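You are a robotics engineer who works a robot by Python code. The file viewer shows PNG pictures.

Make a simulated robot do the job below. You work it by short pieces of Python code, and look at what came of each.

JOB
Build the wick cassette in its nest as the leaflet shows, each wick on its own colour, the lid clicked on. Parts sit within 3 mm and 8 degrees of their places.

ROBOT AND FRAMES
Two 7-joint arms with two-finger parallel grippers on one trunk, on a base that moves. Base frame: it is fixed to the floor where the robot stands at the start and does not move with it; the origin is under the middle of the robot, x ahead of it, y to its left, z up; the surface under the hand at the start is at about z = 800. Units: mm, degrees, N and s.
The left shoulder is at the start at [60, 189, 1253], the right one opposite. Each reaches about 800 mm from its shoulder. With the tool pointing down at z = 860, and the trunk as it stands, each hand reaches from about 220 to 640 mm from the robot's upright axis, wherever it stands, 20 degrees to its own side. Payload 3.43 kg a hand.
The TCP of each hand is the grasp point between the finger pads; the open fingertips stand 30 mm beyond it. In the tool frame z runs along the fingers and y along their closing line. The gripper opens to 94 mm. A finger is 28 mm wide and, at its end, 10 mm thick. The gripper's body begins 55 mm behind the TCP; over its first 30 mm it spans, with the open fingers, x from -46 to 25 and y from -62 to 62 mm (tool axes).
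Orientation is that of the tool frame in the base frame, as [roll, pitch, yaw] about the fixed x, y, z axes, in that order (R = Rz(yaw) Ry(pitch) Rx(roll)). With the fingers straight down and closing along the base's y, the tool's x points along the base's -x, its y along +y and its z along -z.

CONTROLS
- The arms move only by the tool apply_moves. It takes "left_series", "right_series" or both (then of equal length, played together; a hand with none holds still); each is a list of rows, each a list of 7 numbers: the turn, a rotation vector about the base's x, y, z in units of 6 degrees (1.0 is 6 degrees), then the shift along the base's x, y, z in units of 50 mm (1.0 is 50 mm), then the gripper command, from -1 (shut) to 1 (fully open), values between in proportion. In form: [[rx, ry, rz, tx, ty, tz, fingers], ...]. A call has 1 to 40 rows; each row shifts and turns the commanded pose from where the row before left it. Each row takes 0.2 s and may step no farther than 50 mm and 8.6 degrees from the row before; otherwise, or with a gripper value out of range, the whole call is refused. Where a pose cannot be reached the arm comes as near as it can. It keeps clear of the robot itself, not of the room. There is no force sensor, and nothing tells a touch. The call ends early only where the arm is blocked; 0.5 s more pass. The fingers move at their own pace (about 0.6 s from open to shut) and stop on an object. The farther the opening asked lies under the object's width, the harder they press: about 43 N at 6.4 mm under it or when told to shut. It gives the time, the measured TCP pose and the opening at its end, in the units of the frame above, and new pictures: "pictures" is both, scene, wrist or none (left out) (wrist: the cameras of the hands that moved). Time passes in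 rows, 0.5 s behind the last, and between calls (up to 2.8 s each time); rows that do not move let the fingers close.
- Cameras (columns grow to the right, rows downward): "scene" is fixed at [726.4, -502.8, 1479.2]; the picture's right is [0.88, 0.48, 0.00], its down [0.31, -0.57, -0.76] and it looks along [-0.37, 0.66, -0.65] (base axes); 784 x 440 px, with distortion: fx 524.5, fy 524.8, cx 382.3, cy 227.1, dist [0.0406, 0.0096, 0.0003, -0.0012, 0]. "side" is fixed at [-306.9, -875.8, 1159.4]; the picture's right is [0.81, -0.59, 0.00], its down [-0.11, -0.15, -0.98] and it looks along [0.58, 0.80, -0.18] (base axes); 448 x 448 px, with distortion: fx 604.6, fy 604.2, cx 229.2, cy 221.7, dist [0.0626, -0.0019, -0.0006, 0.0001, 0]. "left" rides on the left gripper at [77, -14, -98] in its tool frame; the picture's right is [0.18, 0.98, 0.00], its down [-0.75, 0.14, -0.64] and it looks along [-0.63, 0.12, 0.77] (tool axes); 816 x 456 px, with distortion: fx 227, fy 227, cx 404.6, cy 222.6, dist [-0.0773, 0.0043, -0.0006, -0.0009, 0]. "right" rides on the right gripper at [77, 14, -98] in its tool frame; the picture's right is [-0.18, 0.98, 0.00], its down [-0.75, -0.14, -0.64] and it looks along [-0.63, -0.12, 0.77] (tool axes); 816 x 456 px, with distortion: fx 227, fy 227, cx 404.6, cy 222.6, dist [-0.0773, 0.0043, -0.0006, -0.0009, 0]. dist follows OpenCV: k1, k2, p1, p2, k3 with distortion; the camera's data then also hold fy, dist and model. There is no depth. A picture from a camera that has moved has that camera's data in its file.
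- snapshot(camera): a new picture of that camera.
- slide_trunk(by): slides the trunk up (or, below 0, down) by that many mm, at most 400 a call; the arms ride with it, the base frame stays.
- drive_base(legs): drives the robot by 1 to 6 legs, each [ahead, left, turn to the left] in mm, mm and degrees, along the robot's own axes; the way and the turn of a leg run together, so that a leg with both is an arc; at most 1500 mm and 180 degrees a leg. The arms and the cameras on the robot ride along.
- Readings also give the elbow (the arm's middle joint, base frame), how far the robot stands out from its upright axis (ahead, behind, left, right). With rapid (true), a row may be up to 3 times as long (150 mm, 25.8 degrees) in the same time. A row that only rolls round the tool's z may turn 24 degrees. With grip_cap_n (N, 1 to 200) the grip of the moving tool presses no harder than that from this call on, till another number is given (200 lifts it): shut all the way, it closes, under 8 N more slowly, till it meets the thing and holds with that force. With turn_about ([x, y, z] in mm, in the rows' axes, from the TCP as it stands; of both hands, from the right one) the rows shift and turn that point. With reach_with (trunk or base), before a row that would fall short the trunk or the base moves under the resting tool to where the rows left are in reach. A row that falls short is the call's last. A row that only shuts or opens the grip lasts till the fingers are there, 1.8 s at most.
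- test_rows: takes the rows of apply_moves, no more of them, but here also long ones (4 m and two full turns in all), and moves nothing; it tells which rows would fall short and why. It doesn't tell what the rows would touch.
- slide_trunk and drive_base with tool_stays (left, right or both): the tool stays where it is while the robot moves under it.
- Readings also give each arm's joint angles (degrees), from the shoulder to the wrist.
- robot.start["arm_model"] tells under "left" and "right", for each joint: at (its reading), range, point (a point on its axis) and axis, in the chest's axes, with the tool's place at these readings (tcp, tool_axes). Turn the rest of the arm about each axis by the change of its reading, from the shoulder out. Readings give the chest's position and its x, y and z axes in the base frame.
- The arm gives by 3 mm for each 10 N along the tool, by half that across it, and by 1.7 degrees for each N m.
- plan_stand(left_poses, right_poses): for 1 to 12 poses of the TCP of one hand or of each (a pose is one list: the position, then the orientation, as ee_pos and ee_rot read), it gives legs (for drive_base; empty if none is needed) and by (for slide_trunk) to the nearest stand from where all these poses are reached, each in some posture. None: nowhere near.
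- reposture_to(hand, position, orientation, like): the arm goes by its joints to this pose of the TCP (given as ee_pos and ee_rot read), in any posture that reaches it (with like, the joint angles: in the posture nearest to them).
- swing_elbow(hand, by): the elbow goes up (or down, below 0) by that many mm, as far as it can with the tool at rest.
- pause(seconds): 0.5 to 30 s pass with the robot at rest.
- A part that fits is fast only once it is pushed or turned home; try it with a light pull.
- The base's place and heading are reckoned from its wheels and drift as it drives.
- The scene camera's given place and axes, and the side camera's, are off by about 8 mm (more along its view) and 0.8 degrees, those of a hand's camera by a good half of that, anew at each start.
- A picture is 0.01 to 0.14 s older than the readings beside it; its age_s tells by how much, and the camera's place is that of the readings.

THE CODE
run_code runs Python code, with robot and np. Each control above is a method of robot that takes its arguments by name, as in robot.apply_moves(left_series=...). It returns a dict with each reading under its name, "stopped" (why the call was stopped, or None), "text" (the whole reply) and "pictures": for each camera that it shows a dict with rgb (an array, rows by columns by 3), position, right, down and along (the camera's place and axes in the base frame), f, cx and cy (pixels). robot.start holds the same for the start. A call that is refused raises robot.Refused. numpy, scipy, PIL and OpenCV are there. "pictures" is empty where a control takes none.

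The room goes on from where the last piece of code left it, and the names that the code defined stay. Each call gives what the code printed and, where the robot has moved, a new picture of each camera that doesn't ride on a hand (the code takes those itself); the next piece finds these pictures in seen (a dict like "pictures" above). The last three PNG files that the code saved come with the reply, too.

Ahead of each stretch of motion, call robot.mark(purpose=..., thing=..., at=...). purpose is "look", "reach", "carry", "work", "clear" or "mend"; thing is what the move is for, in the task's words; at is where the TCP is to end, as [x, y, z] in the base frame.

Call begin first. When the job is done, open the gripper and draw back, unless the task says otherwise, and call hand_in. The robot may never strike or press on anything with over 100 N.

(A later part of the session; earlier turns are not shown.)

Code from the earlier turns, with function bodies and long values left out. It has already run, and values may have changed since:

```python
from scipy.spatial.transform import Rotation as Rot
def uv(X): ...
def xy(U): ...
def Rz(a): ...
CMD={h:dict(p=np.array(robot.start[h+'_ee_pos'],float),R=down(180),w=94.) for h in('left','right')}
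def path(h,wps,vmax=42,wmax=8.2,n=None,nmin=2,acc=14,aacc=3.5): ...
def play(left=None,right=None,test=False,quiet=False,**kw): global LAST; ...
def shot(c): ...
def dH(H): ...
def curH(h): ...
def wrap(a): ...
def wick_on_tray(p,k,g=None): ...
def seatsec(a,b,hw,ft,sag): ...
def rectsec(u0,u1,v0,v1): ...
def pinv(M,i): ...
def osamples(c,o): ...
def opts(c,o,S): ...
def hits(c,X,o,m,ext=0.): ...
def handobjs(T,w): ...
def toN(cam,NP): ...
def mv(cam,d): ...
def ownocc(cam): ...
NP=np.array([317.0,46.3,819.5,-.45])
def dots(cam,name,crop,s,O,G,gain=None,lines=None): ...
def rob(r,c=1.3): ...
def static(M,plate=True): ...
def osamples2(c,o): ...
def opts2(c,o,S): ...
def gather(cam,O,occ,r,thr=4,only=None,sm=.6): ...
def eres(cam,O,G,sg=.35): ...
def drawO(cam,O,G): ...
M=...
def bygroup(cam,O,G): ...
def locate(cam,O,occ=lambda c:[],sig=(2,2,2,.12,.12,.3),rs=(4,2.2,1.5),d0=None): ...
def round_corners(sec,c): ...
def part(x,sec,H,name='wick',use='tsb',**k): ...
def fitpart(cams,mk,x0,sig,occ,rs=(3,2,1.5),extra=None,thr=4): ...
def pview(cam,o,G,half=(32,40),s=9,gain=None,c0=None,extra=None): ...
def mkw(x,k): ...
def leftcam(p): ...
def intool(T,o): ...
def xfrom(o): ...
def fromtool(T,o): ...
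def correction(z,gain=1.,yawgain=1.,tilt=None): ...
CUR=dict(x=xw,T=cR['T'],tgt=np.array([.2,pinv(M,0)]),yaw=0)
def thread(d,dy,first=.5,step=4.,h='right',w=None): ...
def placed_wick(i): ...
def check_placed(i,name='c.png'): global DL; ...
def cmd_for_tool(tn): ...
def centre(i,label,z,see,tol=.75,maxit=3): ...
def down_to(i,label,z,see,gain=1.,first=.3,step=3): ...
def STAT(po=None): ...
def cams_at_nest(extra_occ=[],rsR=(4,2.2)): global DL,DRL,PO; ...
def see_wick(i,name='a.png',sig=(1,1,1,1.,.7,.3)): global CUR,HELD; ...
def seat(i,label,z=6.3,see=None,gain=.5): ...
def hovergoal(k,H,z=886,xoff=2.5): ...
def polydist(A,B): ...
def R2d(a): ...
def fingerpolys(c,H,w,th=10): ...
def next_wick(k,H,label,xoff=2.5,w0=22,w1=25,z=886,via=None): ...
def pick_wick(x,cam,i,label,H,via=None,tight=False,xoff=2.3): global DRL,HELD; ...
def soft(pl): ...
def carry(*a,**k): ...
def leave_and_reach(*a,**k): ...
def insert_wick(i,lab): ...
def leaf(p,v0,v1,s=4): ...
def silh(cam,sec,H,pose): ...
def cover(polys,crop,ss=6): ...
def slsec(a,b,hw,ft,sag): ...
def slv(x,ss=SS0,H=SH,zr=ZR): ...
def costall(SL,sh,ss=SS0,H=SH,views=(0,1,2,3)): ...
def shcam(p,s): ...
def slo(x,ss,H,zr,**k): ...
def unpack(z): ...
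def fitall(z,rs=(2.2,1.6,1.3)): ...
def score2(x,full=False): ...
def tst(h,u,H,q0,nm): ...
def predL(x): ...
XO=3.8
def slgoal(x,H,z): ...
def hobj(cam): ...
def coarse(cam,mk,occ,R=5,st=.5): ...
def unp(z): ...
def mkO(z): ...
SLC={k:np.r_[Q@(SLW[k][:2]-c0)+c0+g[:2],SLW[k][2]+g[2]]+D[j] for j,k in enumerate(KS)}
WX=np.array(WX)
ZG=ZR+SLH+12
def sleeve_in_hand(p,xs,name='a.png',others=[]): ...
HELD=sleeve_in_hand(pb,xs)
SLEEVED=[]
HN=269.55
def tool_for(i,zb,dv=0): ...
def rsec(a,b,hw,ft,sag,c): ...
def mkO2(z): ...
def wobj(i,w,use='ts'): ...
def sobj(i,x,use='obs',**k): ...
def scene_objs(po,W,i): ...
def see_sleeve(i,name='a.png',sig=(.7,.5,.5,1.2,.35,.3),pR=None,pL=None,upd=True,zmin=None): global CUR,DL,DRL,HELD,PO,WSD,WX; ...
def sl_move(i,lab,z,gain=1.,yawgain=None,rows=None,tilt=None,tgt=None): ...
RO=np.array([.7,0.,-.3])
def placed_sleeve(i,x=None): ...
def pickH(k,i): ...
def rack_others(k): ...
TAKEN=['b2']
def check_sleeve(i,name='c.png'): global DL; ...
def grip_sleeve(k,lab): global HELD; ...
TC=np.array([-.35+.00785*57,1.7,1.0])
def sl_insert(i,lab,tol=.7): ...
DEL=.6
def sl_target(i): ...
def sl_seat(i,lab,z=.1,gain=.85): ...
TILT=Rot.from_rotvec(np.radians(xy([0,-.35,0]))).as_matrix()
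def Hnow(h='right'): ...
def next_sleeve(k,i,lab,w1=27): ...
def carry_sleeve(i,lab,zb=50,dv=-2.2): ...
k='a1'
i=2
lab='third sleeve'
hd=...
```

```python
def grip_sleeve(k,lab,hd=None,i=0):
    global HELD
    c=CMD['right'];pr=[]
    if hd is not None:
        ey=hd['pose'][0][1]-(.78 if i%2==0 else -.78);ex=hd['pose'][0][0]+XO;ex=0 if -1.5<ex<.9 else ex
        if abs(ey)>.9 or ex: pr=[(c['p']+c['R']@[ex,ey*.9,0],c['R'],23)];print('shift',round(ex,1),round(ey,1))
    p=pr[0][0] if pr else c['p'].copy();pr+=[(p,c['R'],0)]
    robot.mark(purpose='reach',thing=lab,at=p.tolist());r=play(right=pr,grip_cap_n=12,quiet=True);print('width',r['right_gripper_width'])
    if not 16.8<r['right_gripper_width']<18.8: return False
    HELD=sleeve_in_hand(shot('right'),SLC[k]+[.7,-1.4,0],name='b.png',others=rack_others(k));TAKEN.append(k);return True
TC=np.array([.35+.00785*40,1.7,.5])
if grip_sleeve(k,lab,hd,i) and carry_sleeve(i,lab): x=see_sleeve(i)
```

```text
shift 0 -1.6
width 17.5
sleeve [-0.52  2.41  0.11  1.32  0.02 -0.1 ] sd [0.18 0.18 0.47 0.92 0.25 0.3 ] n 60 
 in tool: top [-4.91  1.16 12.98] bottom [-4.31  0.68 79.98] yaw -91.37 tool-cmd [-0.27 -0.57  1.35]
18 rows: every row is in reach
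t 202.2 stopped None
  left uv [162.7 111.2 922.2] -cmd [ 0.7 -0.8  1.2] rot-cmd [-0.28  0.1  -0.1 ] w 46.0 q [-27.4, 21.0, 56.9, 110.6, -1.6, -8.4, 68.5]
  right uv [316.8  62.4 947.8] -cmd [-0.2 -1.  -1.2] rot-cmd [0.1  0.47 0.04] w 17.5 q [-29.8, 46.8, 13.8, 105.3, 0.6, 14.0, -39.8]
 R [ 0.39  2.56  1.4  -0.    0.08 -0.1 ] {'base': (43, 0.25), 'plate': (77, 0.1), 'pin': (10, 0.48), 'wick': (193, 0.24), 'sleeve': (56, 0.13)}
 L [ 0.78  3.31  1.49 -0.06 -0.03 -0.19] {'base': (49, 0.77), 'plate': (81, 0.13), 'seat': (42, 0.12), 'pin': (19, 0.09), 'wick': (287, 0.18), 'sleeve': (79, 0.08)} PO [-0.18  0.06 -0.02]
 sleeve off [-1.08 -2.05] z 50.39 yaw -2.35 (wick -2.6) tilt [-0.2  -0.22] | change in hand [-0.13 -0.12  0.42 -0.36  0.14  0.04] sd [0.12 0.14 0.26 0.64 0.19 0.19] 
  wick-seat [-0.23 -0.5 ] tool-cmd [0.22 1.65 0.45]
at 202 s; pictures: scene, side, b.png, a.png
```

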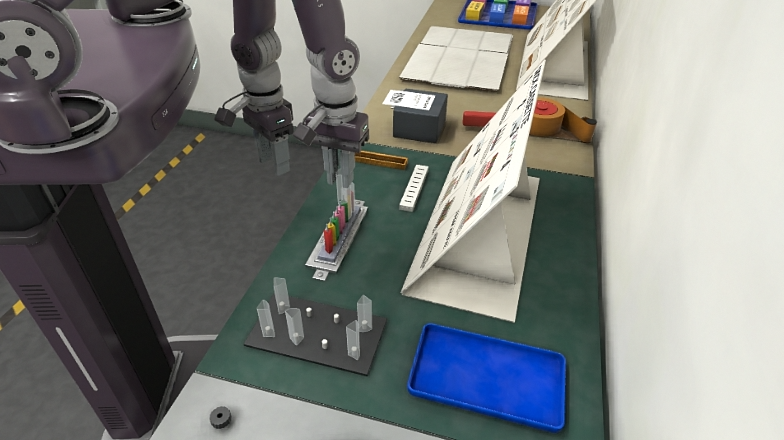

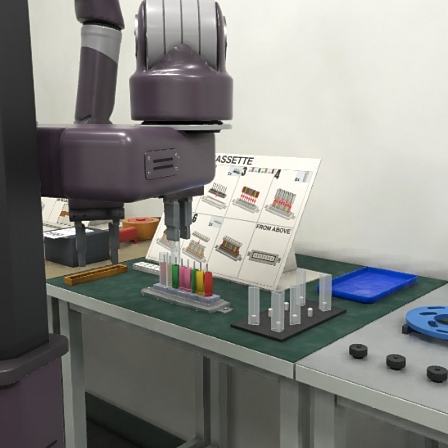

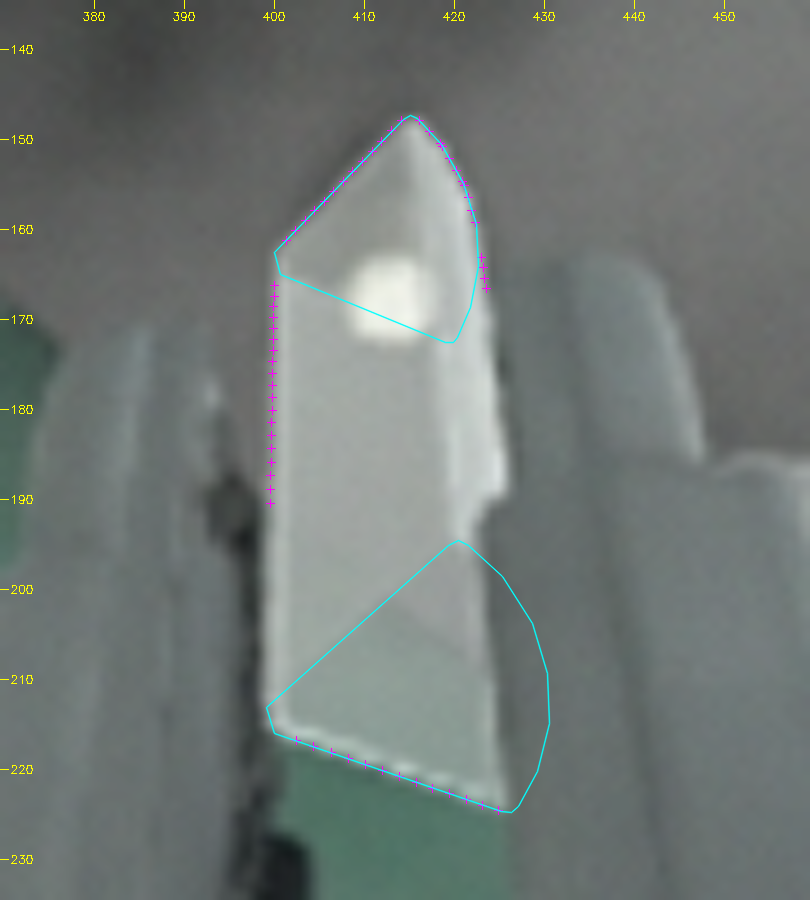

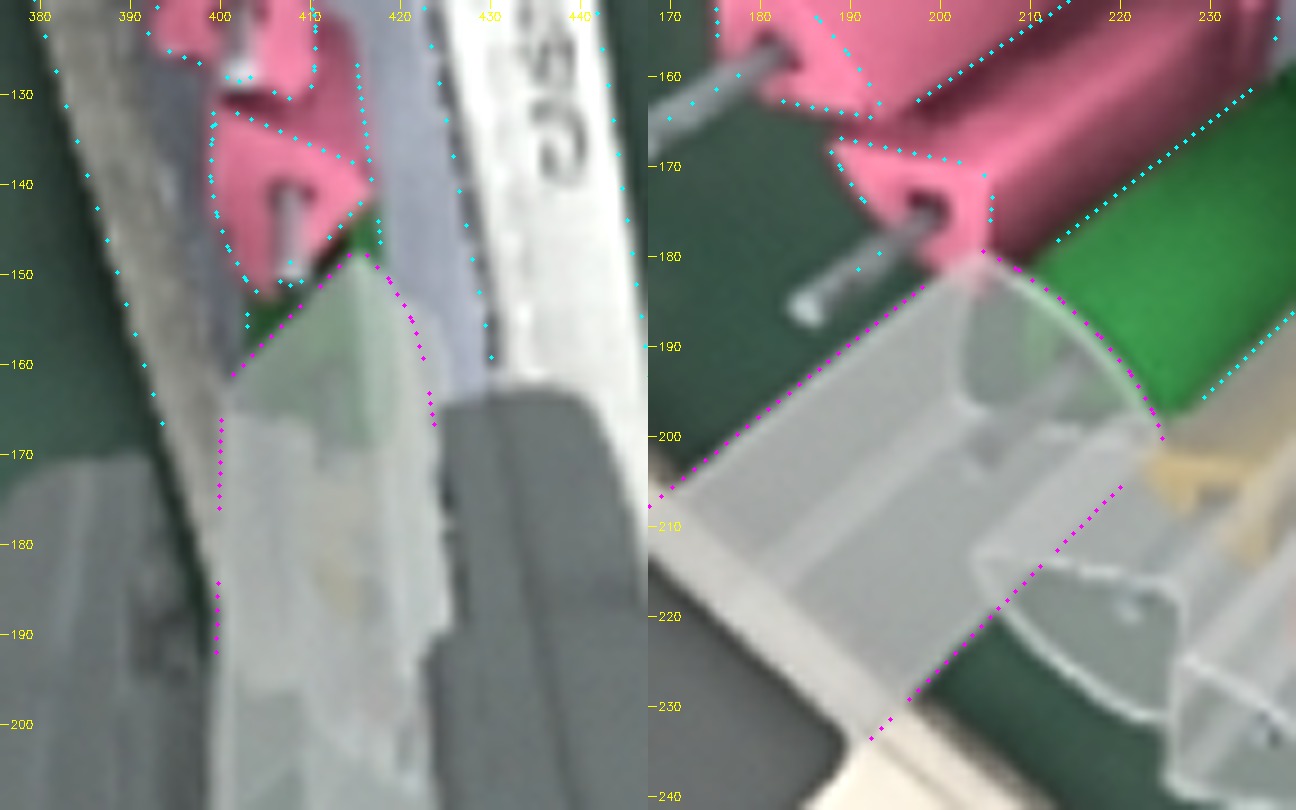

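```python
def sl_insert(i,lab,tol=.75):
    for it in range(3):
        CUR['tgt'],CUR['yaw']=sl_target(i);e=CUR['x'][:2]-CUR['tgt']
        if np.linalg.norm(e)<tol and abs(wrap(CUR['x'][3]-CUR['yaw']))<1.5: break
        sl_move(i,lab,47.8,gain=.95,rows=[(1,1)] if CUR['x'][2]<49 else None);see_sleeve(i)
    else: print('not centred');return False
    sl_move(i,lab,42,gain=.65,yawgain=0,rows=[(1,.1),(1,.4),(1,.7),(1,1)]);x=see_sleeve(i,sig=(.7,.5,1.5,1.2,.35,.6))
    if x[2]>43.6 or np.abs(CUR['e'][:3]).max()>1.: print('caught?');return False
    sl_seat(i,lab);x=see_sleeve(i,sig=(.7,.5,2.5,1.2,.35,.6));return x[2]<1.6
ok=sl_insert(i,lab);print(ok)
```

```text
move [ 1.05  1.94 -2.59] yaw 0.0
 R [ 0.38  2.99 -0.12 -0.02  0.07 -0.11] {'base': (48, 0.35), 'plate': (78, 0.1), 'pin': (7, 0.42), 'wick': (199, 0.18), 'sleeve': (57, 0.07)}
 L [ 0.82  3.32  1.46 -0.06 -0.02 -0.21] {'base': (50, 0.71), 'plate': (81, 0.13), 'seat': (42, 0.14), 'pin': (22, 0.09), 'wick': (289, 0.2), 'sleeve': (66, 0.09)} PO [-0.14  0.05 -0.04]
 sleeve off [ 0.18 -0.1 ] z 48.06 yaw -2.36 (wick -2.8) tilt [-0.05 -0.31] | change in hand [ 0.06  0.08  0.   -0.    0.09 -0.04] sd [0.11 0.14 0.25 0.64 0.19 0.18] 
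  wick-seat [-0.24 -0.53] tool-cmd [0.29 1.49 0.71]
move [-0.12  0.07 -6.06] yaw 0.0
 R [ 0.13  2.62  0.47 -0.01  0.04 -0.07] {'base': (42, 0.28), 'plate': (76, 0.1), 'pin': (12, 0.49), 'wick': (195, 0.18), 'sleeve': (48, 0.16)}
 L [ 0.91  3.29  1.38 -0.06 -0.   -0.19] {'base': (49, 0.75), 'plate': (81, 0.11), 'seat': (42, 0.11), 'pin': (20, 0.11), 'wick': (282, 0.2), 'sleeve': (61, 0.06)} PO [-0.11  0.07 -0.03]
 sleeve off [-0.18 -0.7 ] z 42.82 yaw -2.36 (wick -3.1) tilt [ 0.01 -0.09] | change in hand [-0.09 -0.03  0.09 -0.    0.1   0.16] sd [0.13 0.16 0.32 0.7  0.22 0.26] 
  wick-seat [-0.24 -0.57] tool-cmd [0.22 0.9  1.44]
seat [  0.19   0.83 -42.72] 2.01
 R [ 0.32  3.05  0.62 -0.01  0.02 -0.09] {'base': (27, 0.47), 'plate': (61, 0.11), 'pin': (11, 0.42), 'wick': (197, 0.23), 'sleeve': (17, 0.12)}
 L [ 0.77  3.14  1.24 -0.04 -0.02 -0.27] {'base': (49, 0.64), 'plate': (81, 0.15), 'seat': (33, 0.13), 'pin': (11, 0.13), 'wick': (237, 0.19), 'sleeve': (27, 0.06)} PO [-0.35  0.01 -0.08]
 sleeve off [-0.33  0.53] z -0.12 yaw -0.57 (wick -3.1) tilt [ 0.12 -0.15] | change in hand [-0.22 -0.1   0.03 -0.15  0.08  0.37] sd [0.24 0.24 0.37 0.98 0.31 0.36] 
  wick-seat [-0.24 -0.57] tool-cmd [-0.34  1.39  1.2 ]
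True
at 206 s; pictures: scene, side, a.png
```

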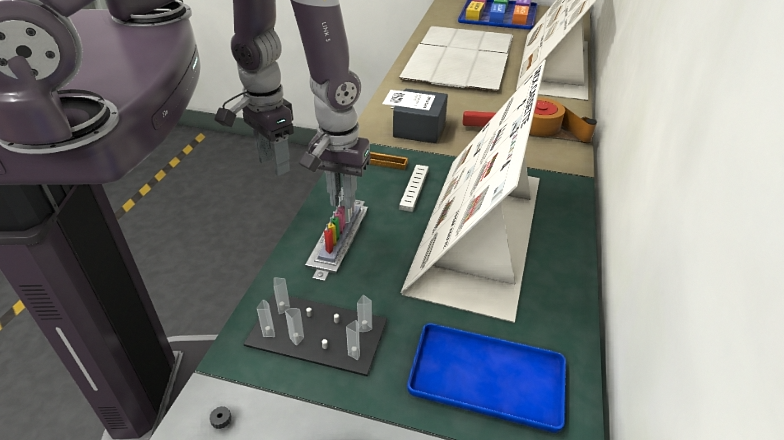

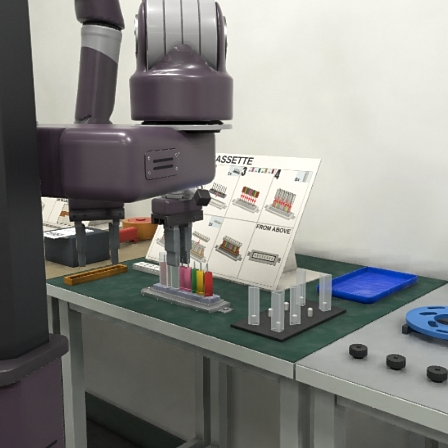

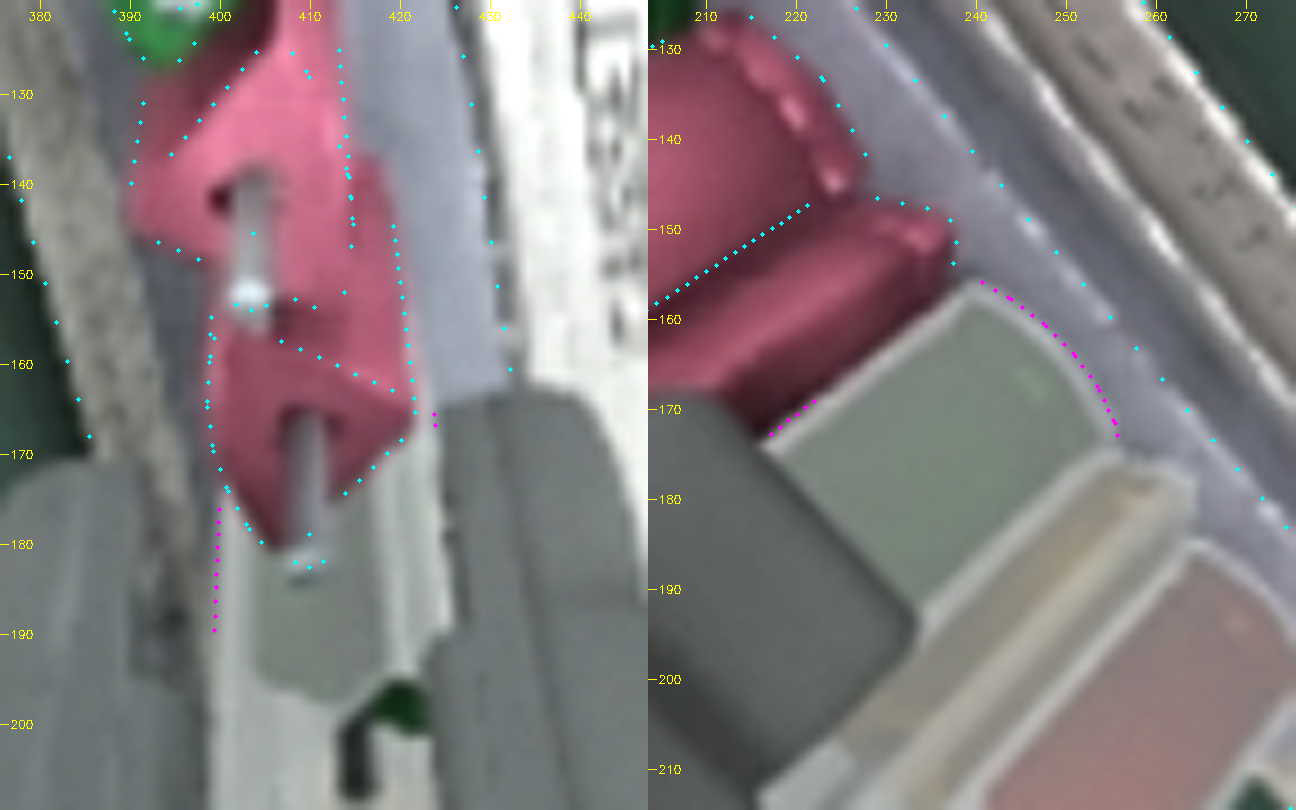

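```python
TC=np.array([.25+.00785*25-.7,1.55,.6])
SLEEVED.append(placed_sleeve(2));k='b3';i=3;lab='fourth sleeve'
def fetch(k,i,lab):
    if not next_sleeve(k,i,lab): return False
    hd=sleeve_in_hand(shot('right'),SLC[k]+[.7,-1.4,0],name='b.png',others=rack_others(k));xs=check_sleeve(i-1)
    p=hd['pose'][0]
    if abs(p[1])>3 or not -7<p[0]<-1 or abs(xs[2])>1.5: print('look first');return False
    if grip_sleeve(k,lab,hd,i) and carry_sleeve(i,lab): see_sleeve(i);return True
print(fetch(k,i,lab))
```

```text
18 rows: every row is in reach
t 212.1 stopped None
  left uv [163.1 109.8 922.5] -cmd [ 1.1 -2.2  1.5] rot-cmd [-0.28  0.1  -0.1 ] w 46.0 q [-27.4, 21.0, 56.9, 110.6, -1.6, -8.4, 68.5]
  right uv [ 426.6 -213.3  883.8] -cmd [-1.1 -3.1  0.1] rot-cmd [-0.04  0.45 -0.05] w 26.8 q [17.5, 54.7, 19.5, 97.8, 0.2, 8.3, -109.7]
sleeve [-1.67 -0.26  0.57  0.83  0.22  0.21] sd [0.11 0.19 0.39 0.79 0.24 0.12] n 98 
 in tool: top [-4.27 -0.44 11.84] bottom [-4.32 -0.77 78.83] yaw 89.14 tool-cmd [-0.84 -2.27  0.69]
sleeve 2 stands at [ 0.02 -0.11  0.29  0.6  -0.13  0.04] sd [0.39 0.17 0.42 1.   0.18 0.38]
width 17.4
sleeve [-1.32  0.29  0.11  0.79 -0.15  0.55] sd [0.13 0.22 0.45 1.01 0.31 0.2 ] n 56 
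 in tool: top [-4.67 -1.05 12.28] bottom [-4.37 -0.66 79.28] yaw 89.24 tool-cmd [-0.55 -1.88  0.67]
18 rows: every row is in reach
t 217.9 stopped None
  left uv [162.6 113.  921.9] -cmd [0.6 1.  0.9] rot-cmd [-0.28  0.1  -0.1 ] w 46.0 q [-27.3, 21.0, 56.9, 110.5, -1.6, -8.4, 68.5]
  right uv [316.3  44.  948.2] -cmd [ 0.8 -2.4  0. ] rot-cmd [-0.14  0.13  0.12] w 17.4 q [-28.2, 42.6, 20.1, 104.7, -0.8, 12.3, -42.1]
 R [-0.28  3.29  0.33 -0.    0.03 -0.26] {'base': (38, 0.27), 'plate': (88, 0.18), 'pin': (10, 0.42), 'wick': (163, 0.16), 'sleeve': (51, 0.21)}
 L [ 0.73  3.09  1.2  -0.05 -0.02 -0.24] {'base': (50, 0.71), 'plate': (80, 0.11), 'seat': (33, 0.11), 'pin': (14, 0.1), 'wick': (231, 0.21), 'sleeve': (60, 0.09)} PO [-0.44 -0.06 -0.06]
 sleeve off [ 0.57 -2.5 ] z 50.49 yaw -0.51 (wick -0.5) tilt [-0.06  0.28] | change in hand [-0.07  0.21 -0.02  0.13  0.16  0.13] sd [0.13 0.14 0.28 0.71 0.21 0.18] 
  wick-seat [ 0.29 -0.57] tool-cmd [0.55 1.   1.11]
True
at 218 s; pictures: scene, side, c.png, b.png, a.png
```

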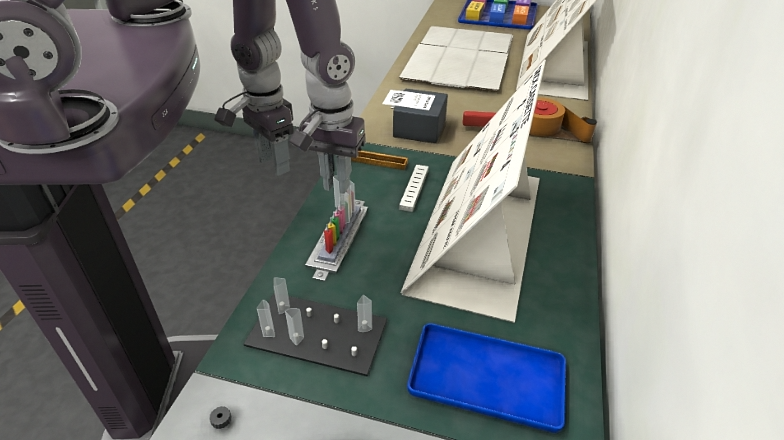

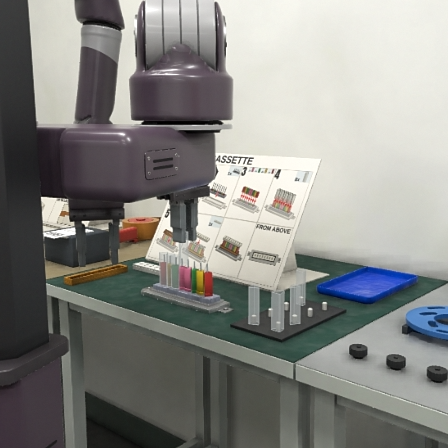

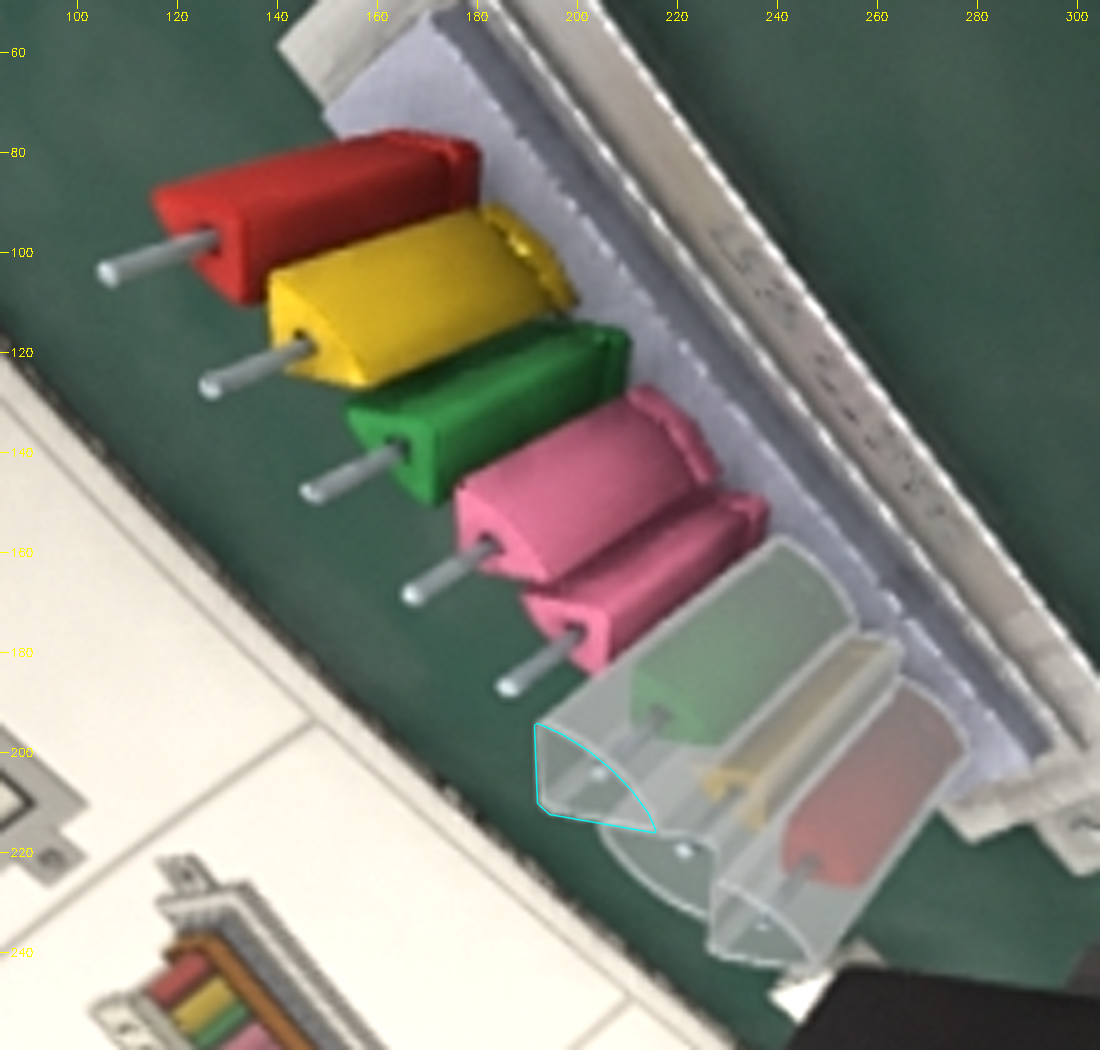

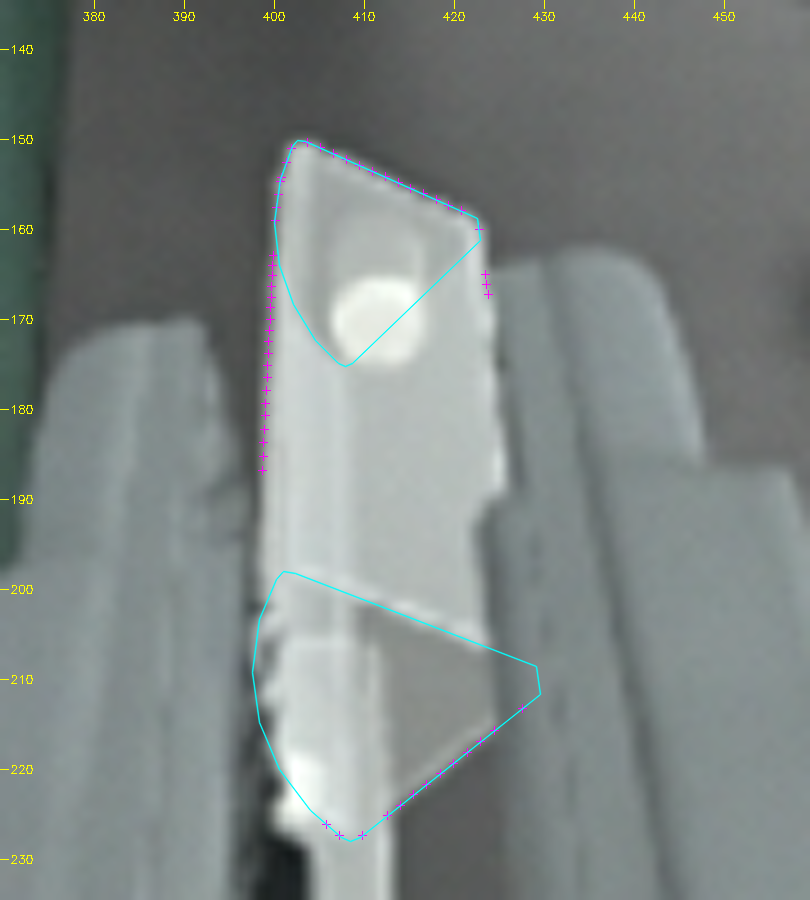

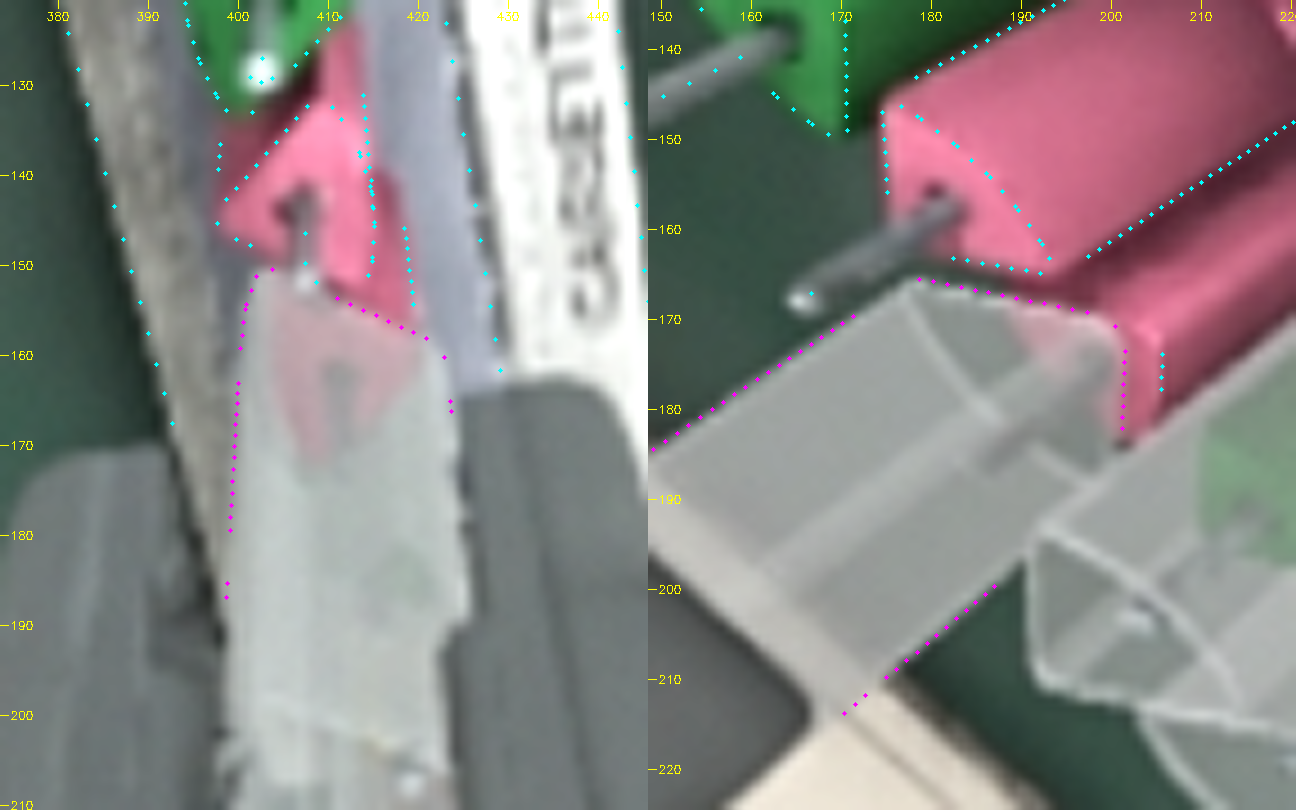

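```python
ok=sl_insert(i,lab);print(ok)
```

```text
move [-0.52  2.38 -2.69] yaw 0.0
 R [-0.87  3.18  0.69  0.01  0.07 -0.3 ] {'base': (45, 0.34), 'plate': (87, 0.15), 'pin': (7, 0.72), 'wick': (164, 0.22), 'sleeve': (52, 0.14)}
 L [ 0.74  3.05  1.24 -0.05 -0.02 -0.24] {'base': (50, 0.64), 'plate': (81, 0.11), 'seat': (32, 0.13), 'pin': (15, 0.09), 'wick': (216, 0.21), 'sleeve': (52, 0.07)} PO [-0.44 -0.09 -0.07]
 sleeve off [-0.39 -0.51] z 47.84 yaw -0.27 (wick -0.5) tilt [-0.05  0.38] | change in hand [-0.11  0.    0.09  0.3   0.11  0.07] sd [0.12 0.14 0.27 0.73 0.21 0.17] 
  wick-seat [ 0.28 -0.57] tool-cmd [0.23 0.74 1.07]
move [ 0.26  0.33 -5.84] yaw -0.0
 R [-0.21  2.22 -0.05 -0.02  0.06 -0.29] {'base': (40, 0.25), 'plate': (83, 0.17), 'pin': (7, 0.7), 'wick': (158, 0.18), 'sleeve': (40, 0.18)}
 L [ 0.7   3.06  1.22 -0.05 -0.02 -0.24] {'base': (51, 0.68), 'plate': (81, 0.09), 'seat': (33, 0.13), 'pin': (14, 0.08), 'wick': (216, 0.21), 'sleeve': (33, 0.07)} PO [-0.45 -0.07 -0.07]
 sleeve off [-0.07  0.47] z 41.37 yaw 0.02 (wick -0.5) tilt [-0.06  0.46] | change in hand [-0.05 -0.09  0.21  0.27 -0.04  0.03] sd [0.14 0.16 0.36 0.82 0.25 0.22] 
  wick-seat [ 0.32 -0.57] tool-cmd [0.46 1.44 0.22]
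seat [  0.11  -0.2  -41.27] -0.0
 R [-0.61  2.94 -0.05 -0.02  0.02 -0.24] {'base': (35, 0.29), 'plate': (67, 0.1), 'pin': (11, 0.61), 'wick': (154, 0.18), 'sleeve': (27, 0.15)}
 L [ 0.86  3.15  1.14 -0.06  0.01 -0.23] {'base': (50, 0.65), 'plate': (81, 0.07), 'seat': (27, 0.14), 'pin': (7, 0.16), 'wick': (177, 0.14), 'sleeve': (14, 0.09)} PO [-0.41 -0.06 -0.06]
 sleeve off [-0.18 -0.11] z 1.19 yaw 0.19 (wick -0.5) tilt [-0.06  0.43] | change in hand [ 0.03 -0.    0.06  0.13 -0.01  0.02] sd [0.21 0.2  0.39 0.96 0.27 0.26] 
  wick-seat [ 0.32 -0.57] tool-cmd [0.15 1.05 1.24]
True
at 222 s; pictures: scene, side, a.png
```

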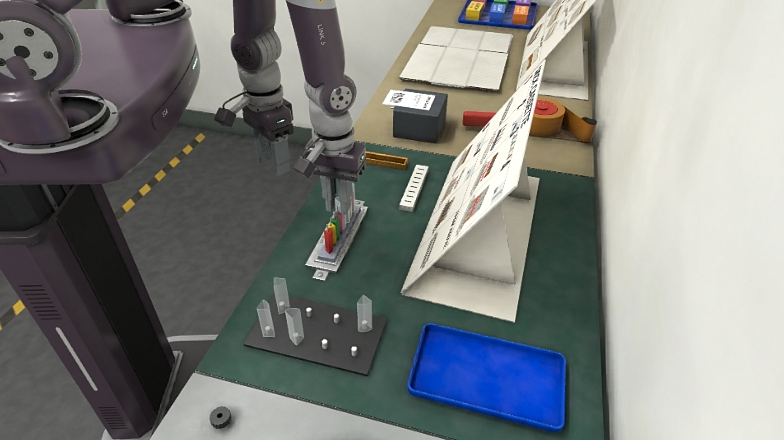

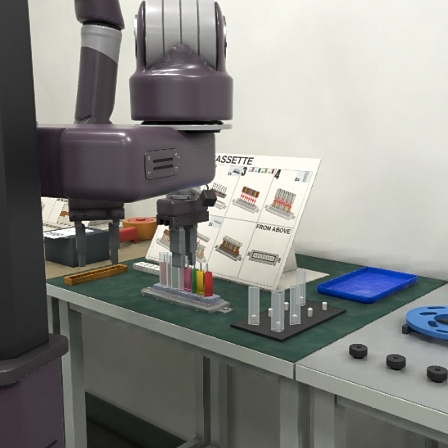

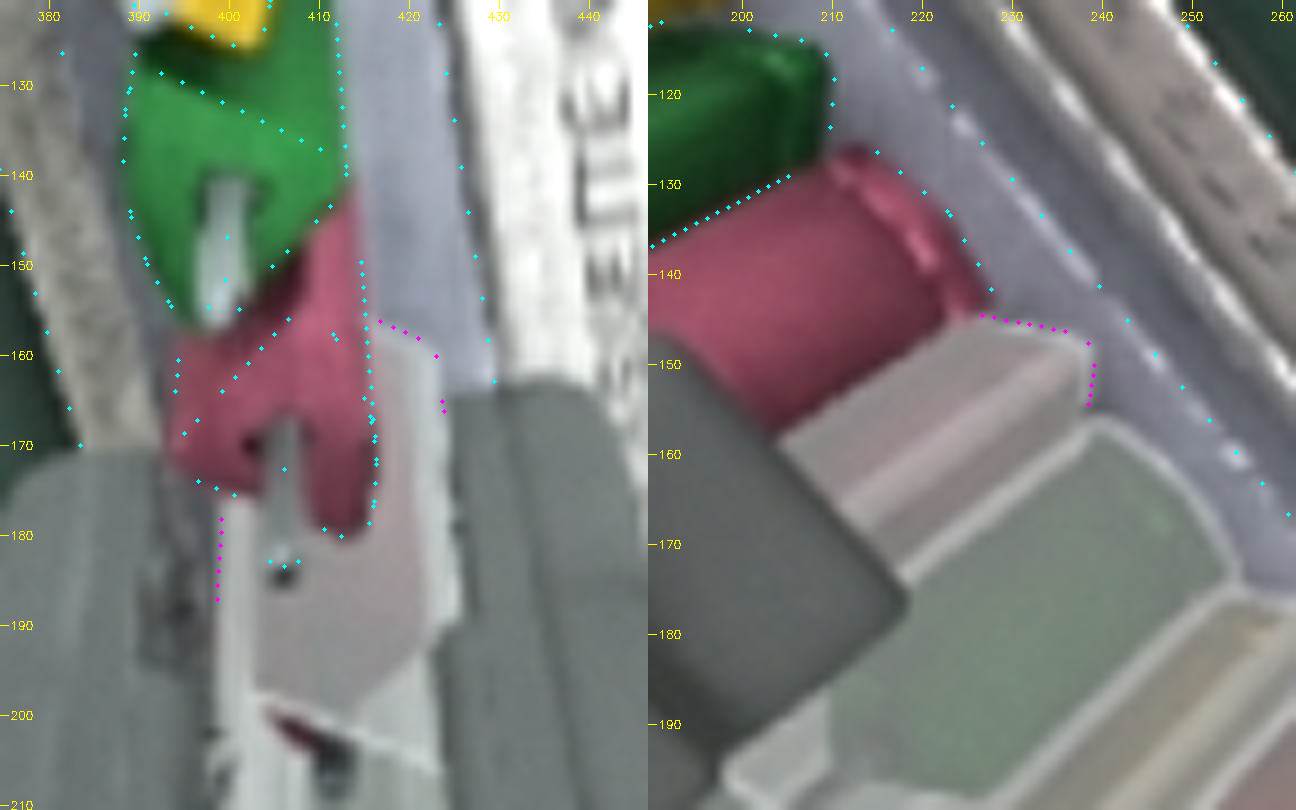

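```python
TC=np.array([.3-.55,1.2,.8])
SLEEVED.append(placed_sleeve(3));k='b1';i=4;lab='fifth sleeve'
print(fetch(k,i,lab))
```

```text
19 rows: every row is in reach
t 226.7 stopped None
  left uv [162.3 112.  920.9] -cmd [ 0.3  0.  -0.1] rot-cmd [-0.28  0.1  -0.1 ] w 46.0 q [-27.3, 21.1, 56.9, 110.5, -1.7, -8.3, 68.6]
  right uv [ 330.  -210.3  882.9] -cmd [ 0.2 -2.5 -0.8] rot-cmd [0.34 0.21 0.23] w 32.4 q [17.6, 24.8, 65.9, 87.9, 16.7, 1.4, -35.9]
sleeve [ 0.28 -0.57 -0.03  0.45 -0.01 -0.17] sd [0.26 0.15 0.47 1.33 0.21 0.35] n 43 
 in tool: top [-3.66  1.48 11.5 ] bottom [-3.76  0.91 78.5 ] yaw -90.26 tool-cmd [ 0.44 -2.65 -0.25]
sleeve 3 stands at [-0.01 -0.09  0.05 -1.33  0.1  -0.01] sd [0.4  0.3  0.4  1.25 0.32 0.4 ]
width 17.8
sleeve [-0.81 -0.31 -0.22  1.3   0.8   0.32] sd [0.22 0.1  0.45 0.98 0.26 0.26] n 63 
 in tool: top [-2.37  0.31 12.66] bottom [-2.34  0.87 79.66] yaw -91.04 tool-cmd [ 0.8  -1.81  0.73]
20 rows: every row is in reach
t 232.3 stopped None
  left uv [161.9 112.6 920.8] -cmd [-0.1  0.6 -0.2] rot-cmd [-0.28  0.1  -0.1 ] w 46.0 q [-27.3, 21.0, 56.9, 110.5, -1.6, -8.3, 68.5]
  right uv [318.6  30.9 947.5] -cmd [ 0.3 -1.  -0.9] rot-cmd [0.18 0.09 0.11] w 17.8 q [-26.1, 34.2, 34.7, 97.2, -0.1, 13.4, -46.3]
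 R [ 0.44  2.17  1.71  0.03  0.05 -0.29] {'base': (36, 0.33), 'plate': (82, 0.16), 'pin': (8, 0.54), 'wick': (123, 0.2), 'sleeve': (56, 0.22)}
 L [ 0.8   3.05  1.19 -0.07 -0.02 -0.22] {'base': (50, 0.64), 'plate': (81, 0.11), 'seat': (27, 0.12), 'pin': (7, 0.09), 'wick': (190, 0.13), 'sleeve': (76, 0.13)} PO [-0.4  -0.08 -0.05]
 sleeve off [ 0.22 -2.51] z 50.59 yaw 1.48 (wick 1.6) tilt [0.45 0.33] | change in hand [-0.18 -0.22  0.51  0.41  0.17  0.06] sd [0.12 0.15 0.28 0.73 0.2  0.2 ] 
  wick-seat [-0.09 -0.15] tool-cmd [0.43 0.69 0.87]
True
at 232 s; pictures: scene, side, c.png, b.png, a.png
```

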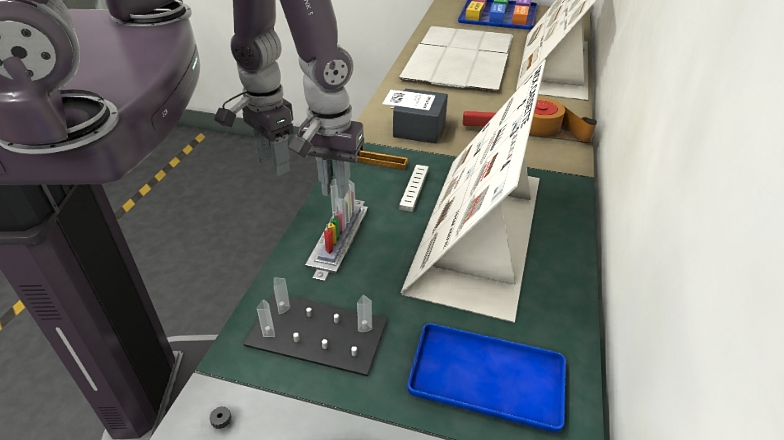

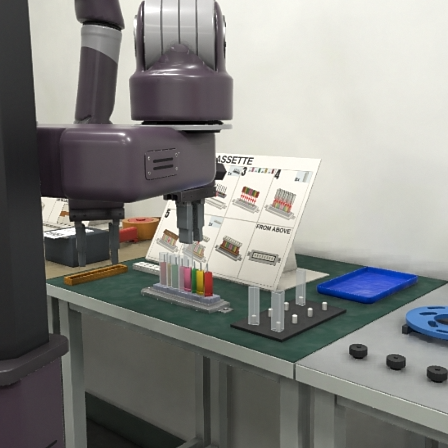

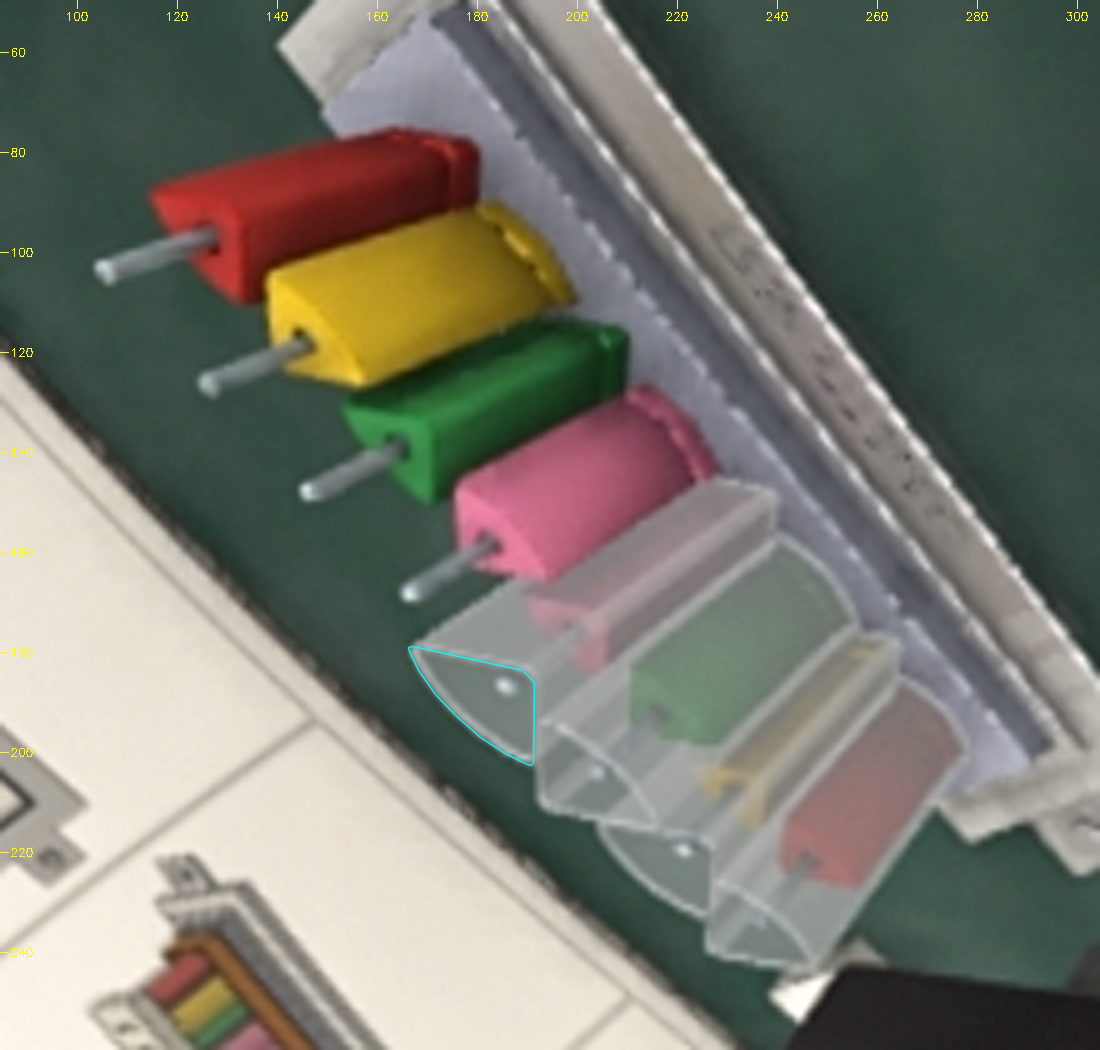

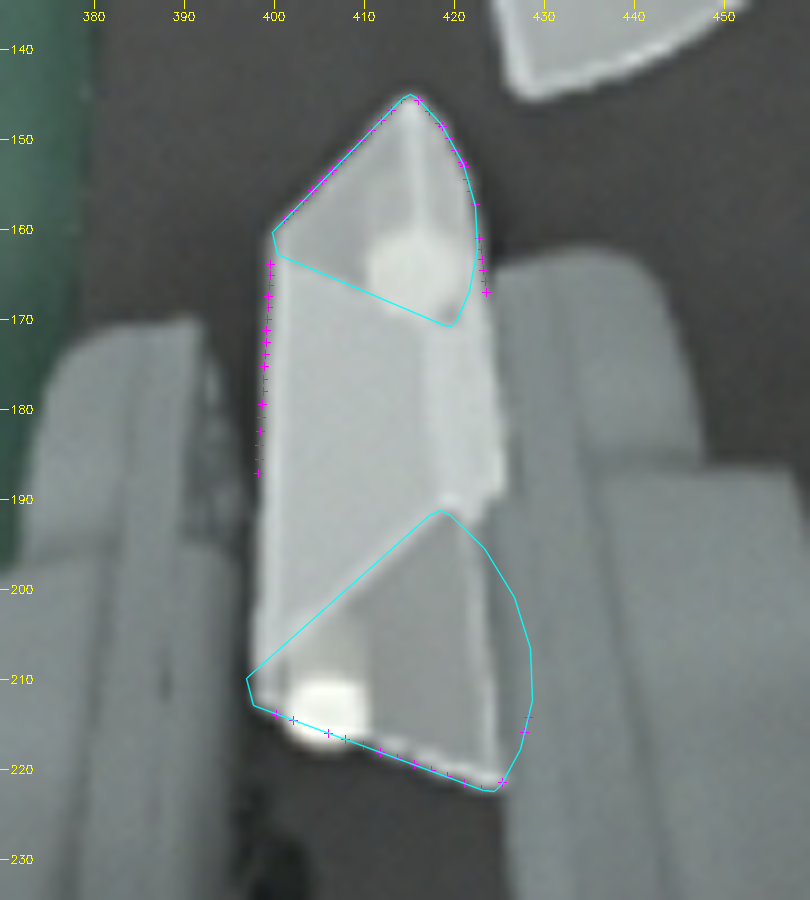

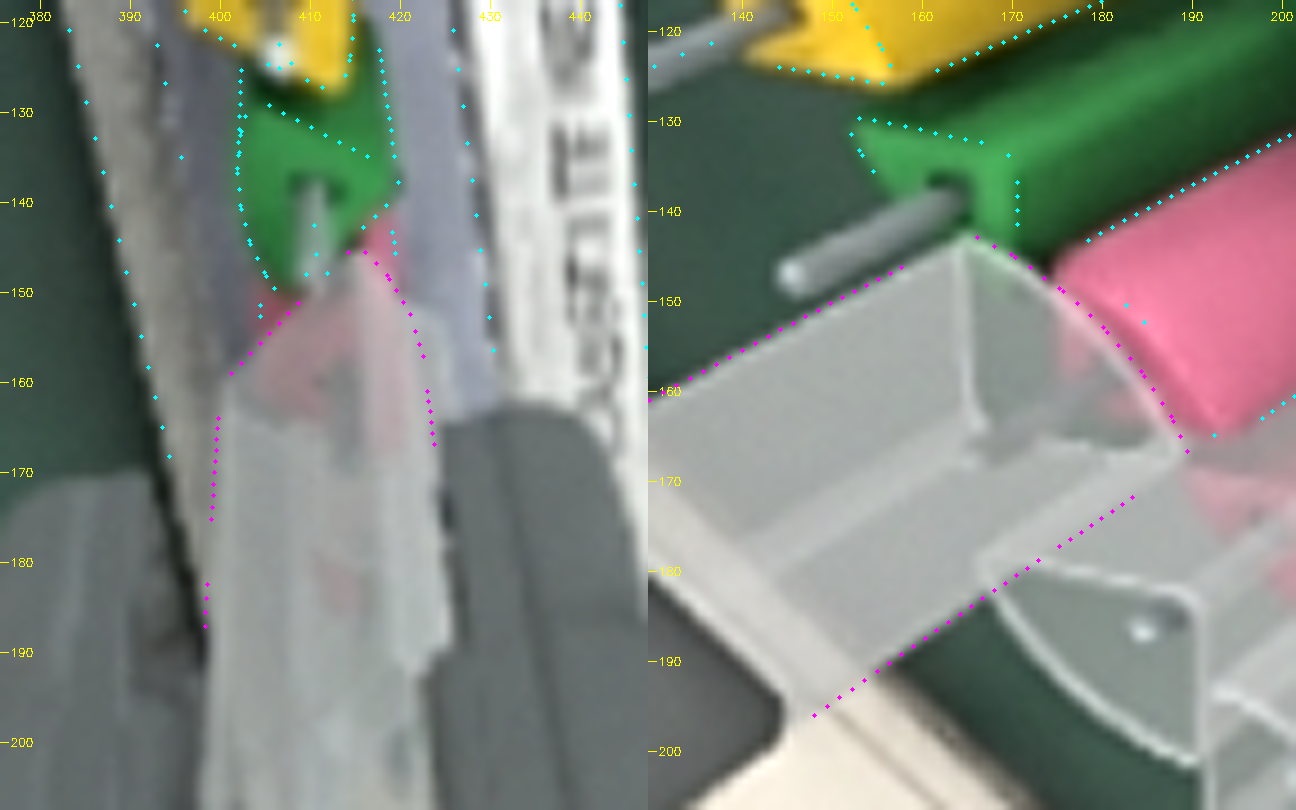

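```python
ok=sl_insert(i,lab);print(ok)
```

```text
move [-0.19  2.38 -2.79] yaw -0.0
 R [-1.18  2.07  1.44  0.01  0.06 -0.25] {'base': (35, 0.31), 'plate': (82, 0.16), 'pin': (8, 0.53), 'wick': (124, 0.19), 'sleeve': (60, 0.25)}
 L [ 0.83  3.09  1.18 -0.06 -0.02 -0.23] {'base': (51, 0.62), 'plate': (81, 0.09), 'seat': (27, 0.11), 'pin': (11, 0.16), 'wick': (187, 0.13), 'sleeve': (66, 0.09)} PO [-0.37 -0.06 -0.05]
 sleeve off [-0.45 -0.72] z 48.24 yaw 1.25 (wick 1.7) tilt [0.59 0.4 ] | change in hand [-0.06  0.02  0.16 -0.23  0.14  0.08] sd [0.11 0.15 0.28 0.7  0.2  0.21] 
  wick-seat [-0.05 -0.15] tool-cmd [0.03 0.08 1.15]
move [ 0.43  0.68 -0.44] yaw 0.0
 R [ 0.35  2.1   0.69  0.01  0.03 -0.25] {'base': (38, 0.32), 'plate': (82, 0.18), 'pin': (9, 0.42), 'wick': (125, 0.16), 'sleeve': (60, 0.24)}
 L [ 0.83  3.1   1.22 -0.07 -0.01 -0.24] {'base': (50, 0.63), 'plate': (80, 0.1), 'seat': (27, 0.14), 'pin': (13, 0.09), 'wick': (189, 0.13), 'sleeve': (64, 0.1)} PO [-0.36 -0.05 -0.05]
 sleeve off [0.1 0.8] z 47.56 yaw 1.33 (wick 1.7) tilt [0.7  0.37] | change in hand [-0.03 -0.04  0.04  0.06  0.1   0.03] sd [0.12 0.15 0.28 0.71 0.19 0.21] 
  wick-seat [-0.07 -0.12] tool-cmd [0.08 0.96 0.87]
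move [-0.1  -0.76  0.24] yaw 0.0
 R [-0.86  2.57  0.59  0.02  0.04 -0.26] {'base': (39, 0.43), 'plate': (82, 0.18), 'pin': (9, 0.58), 'wick': (121, 0.16), 'sleeve': (59, 0.27)}
 L [ 0.86  3.06  1.2  -0.06 -0.01 -0.24] {'base': (50, 0.62), 'plate': (81, 0.11), 'seat': (27, 0.14), 'pin': (11, 0.05), 'wick': (187, 0.13), 'sleeve': (62, 0.1)} PO [-0.33 -0.05 -0.05]
 sleeve off [ 0.45 -0.02] z 47.69 yaw 1.24 (wick 1.8) tilt [0.86 0.47] | change in hand [ 0.12  0.02  0.05 -0.07  0.17  0.1 ] sd [0.12 0.15 0.28 0.73 0.2  0.19] 
  wick-seat [-0.07 -0.12] tool-cmd [0.4  0.89 0.71]
not centred
False
at 234 s; pictures: scene, side, a.png
```

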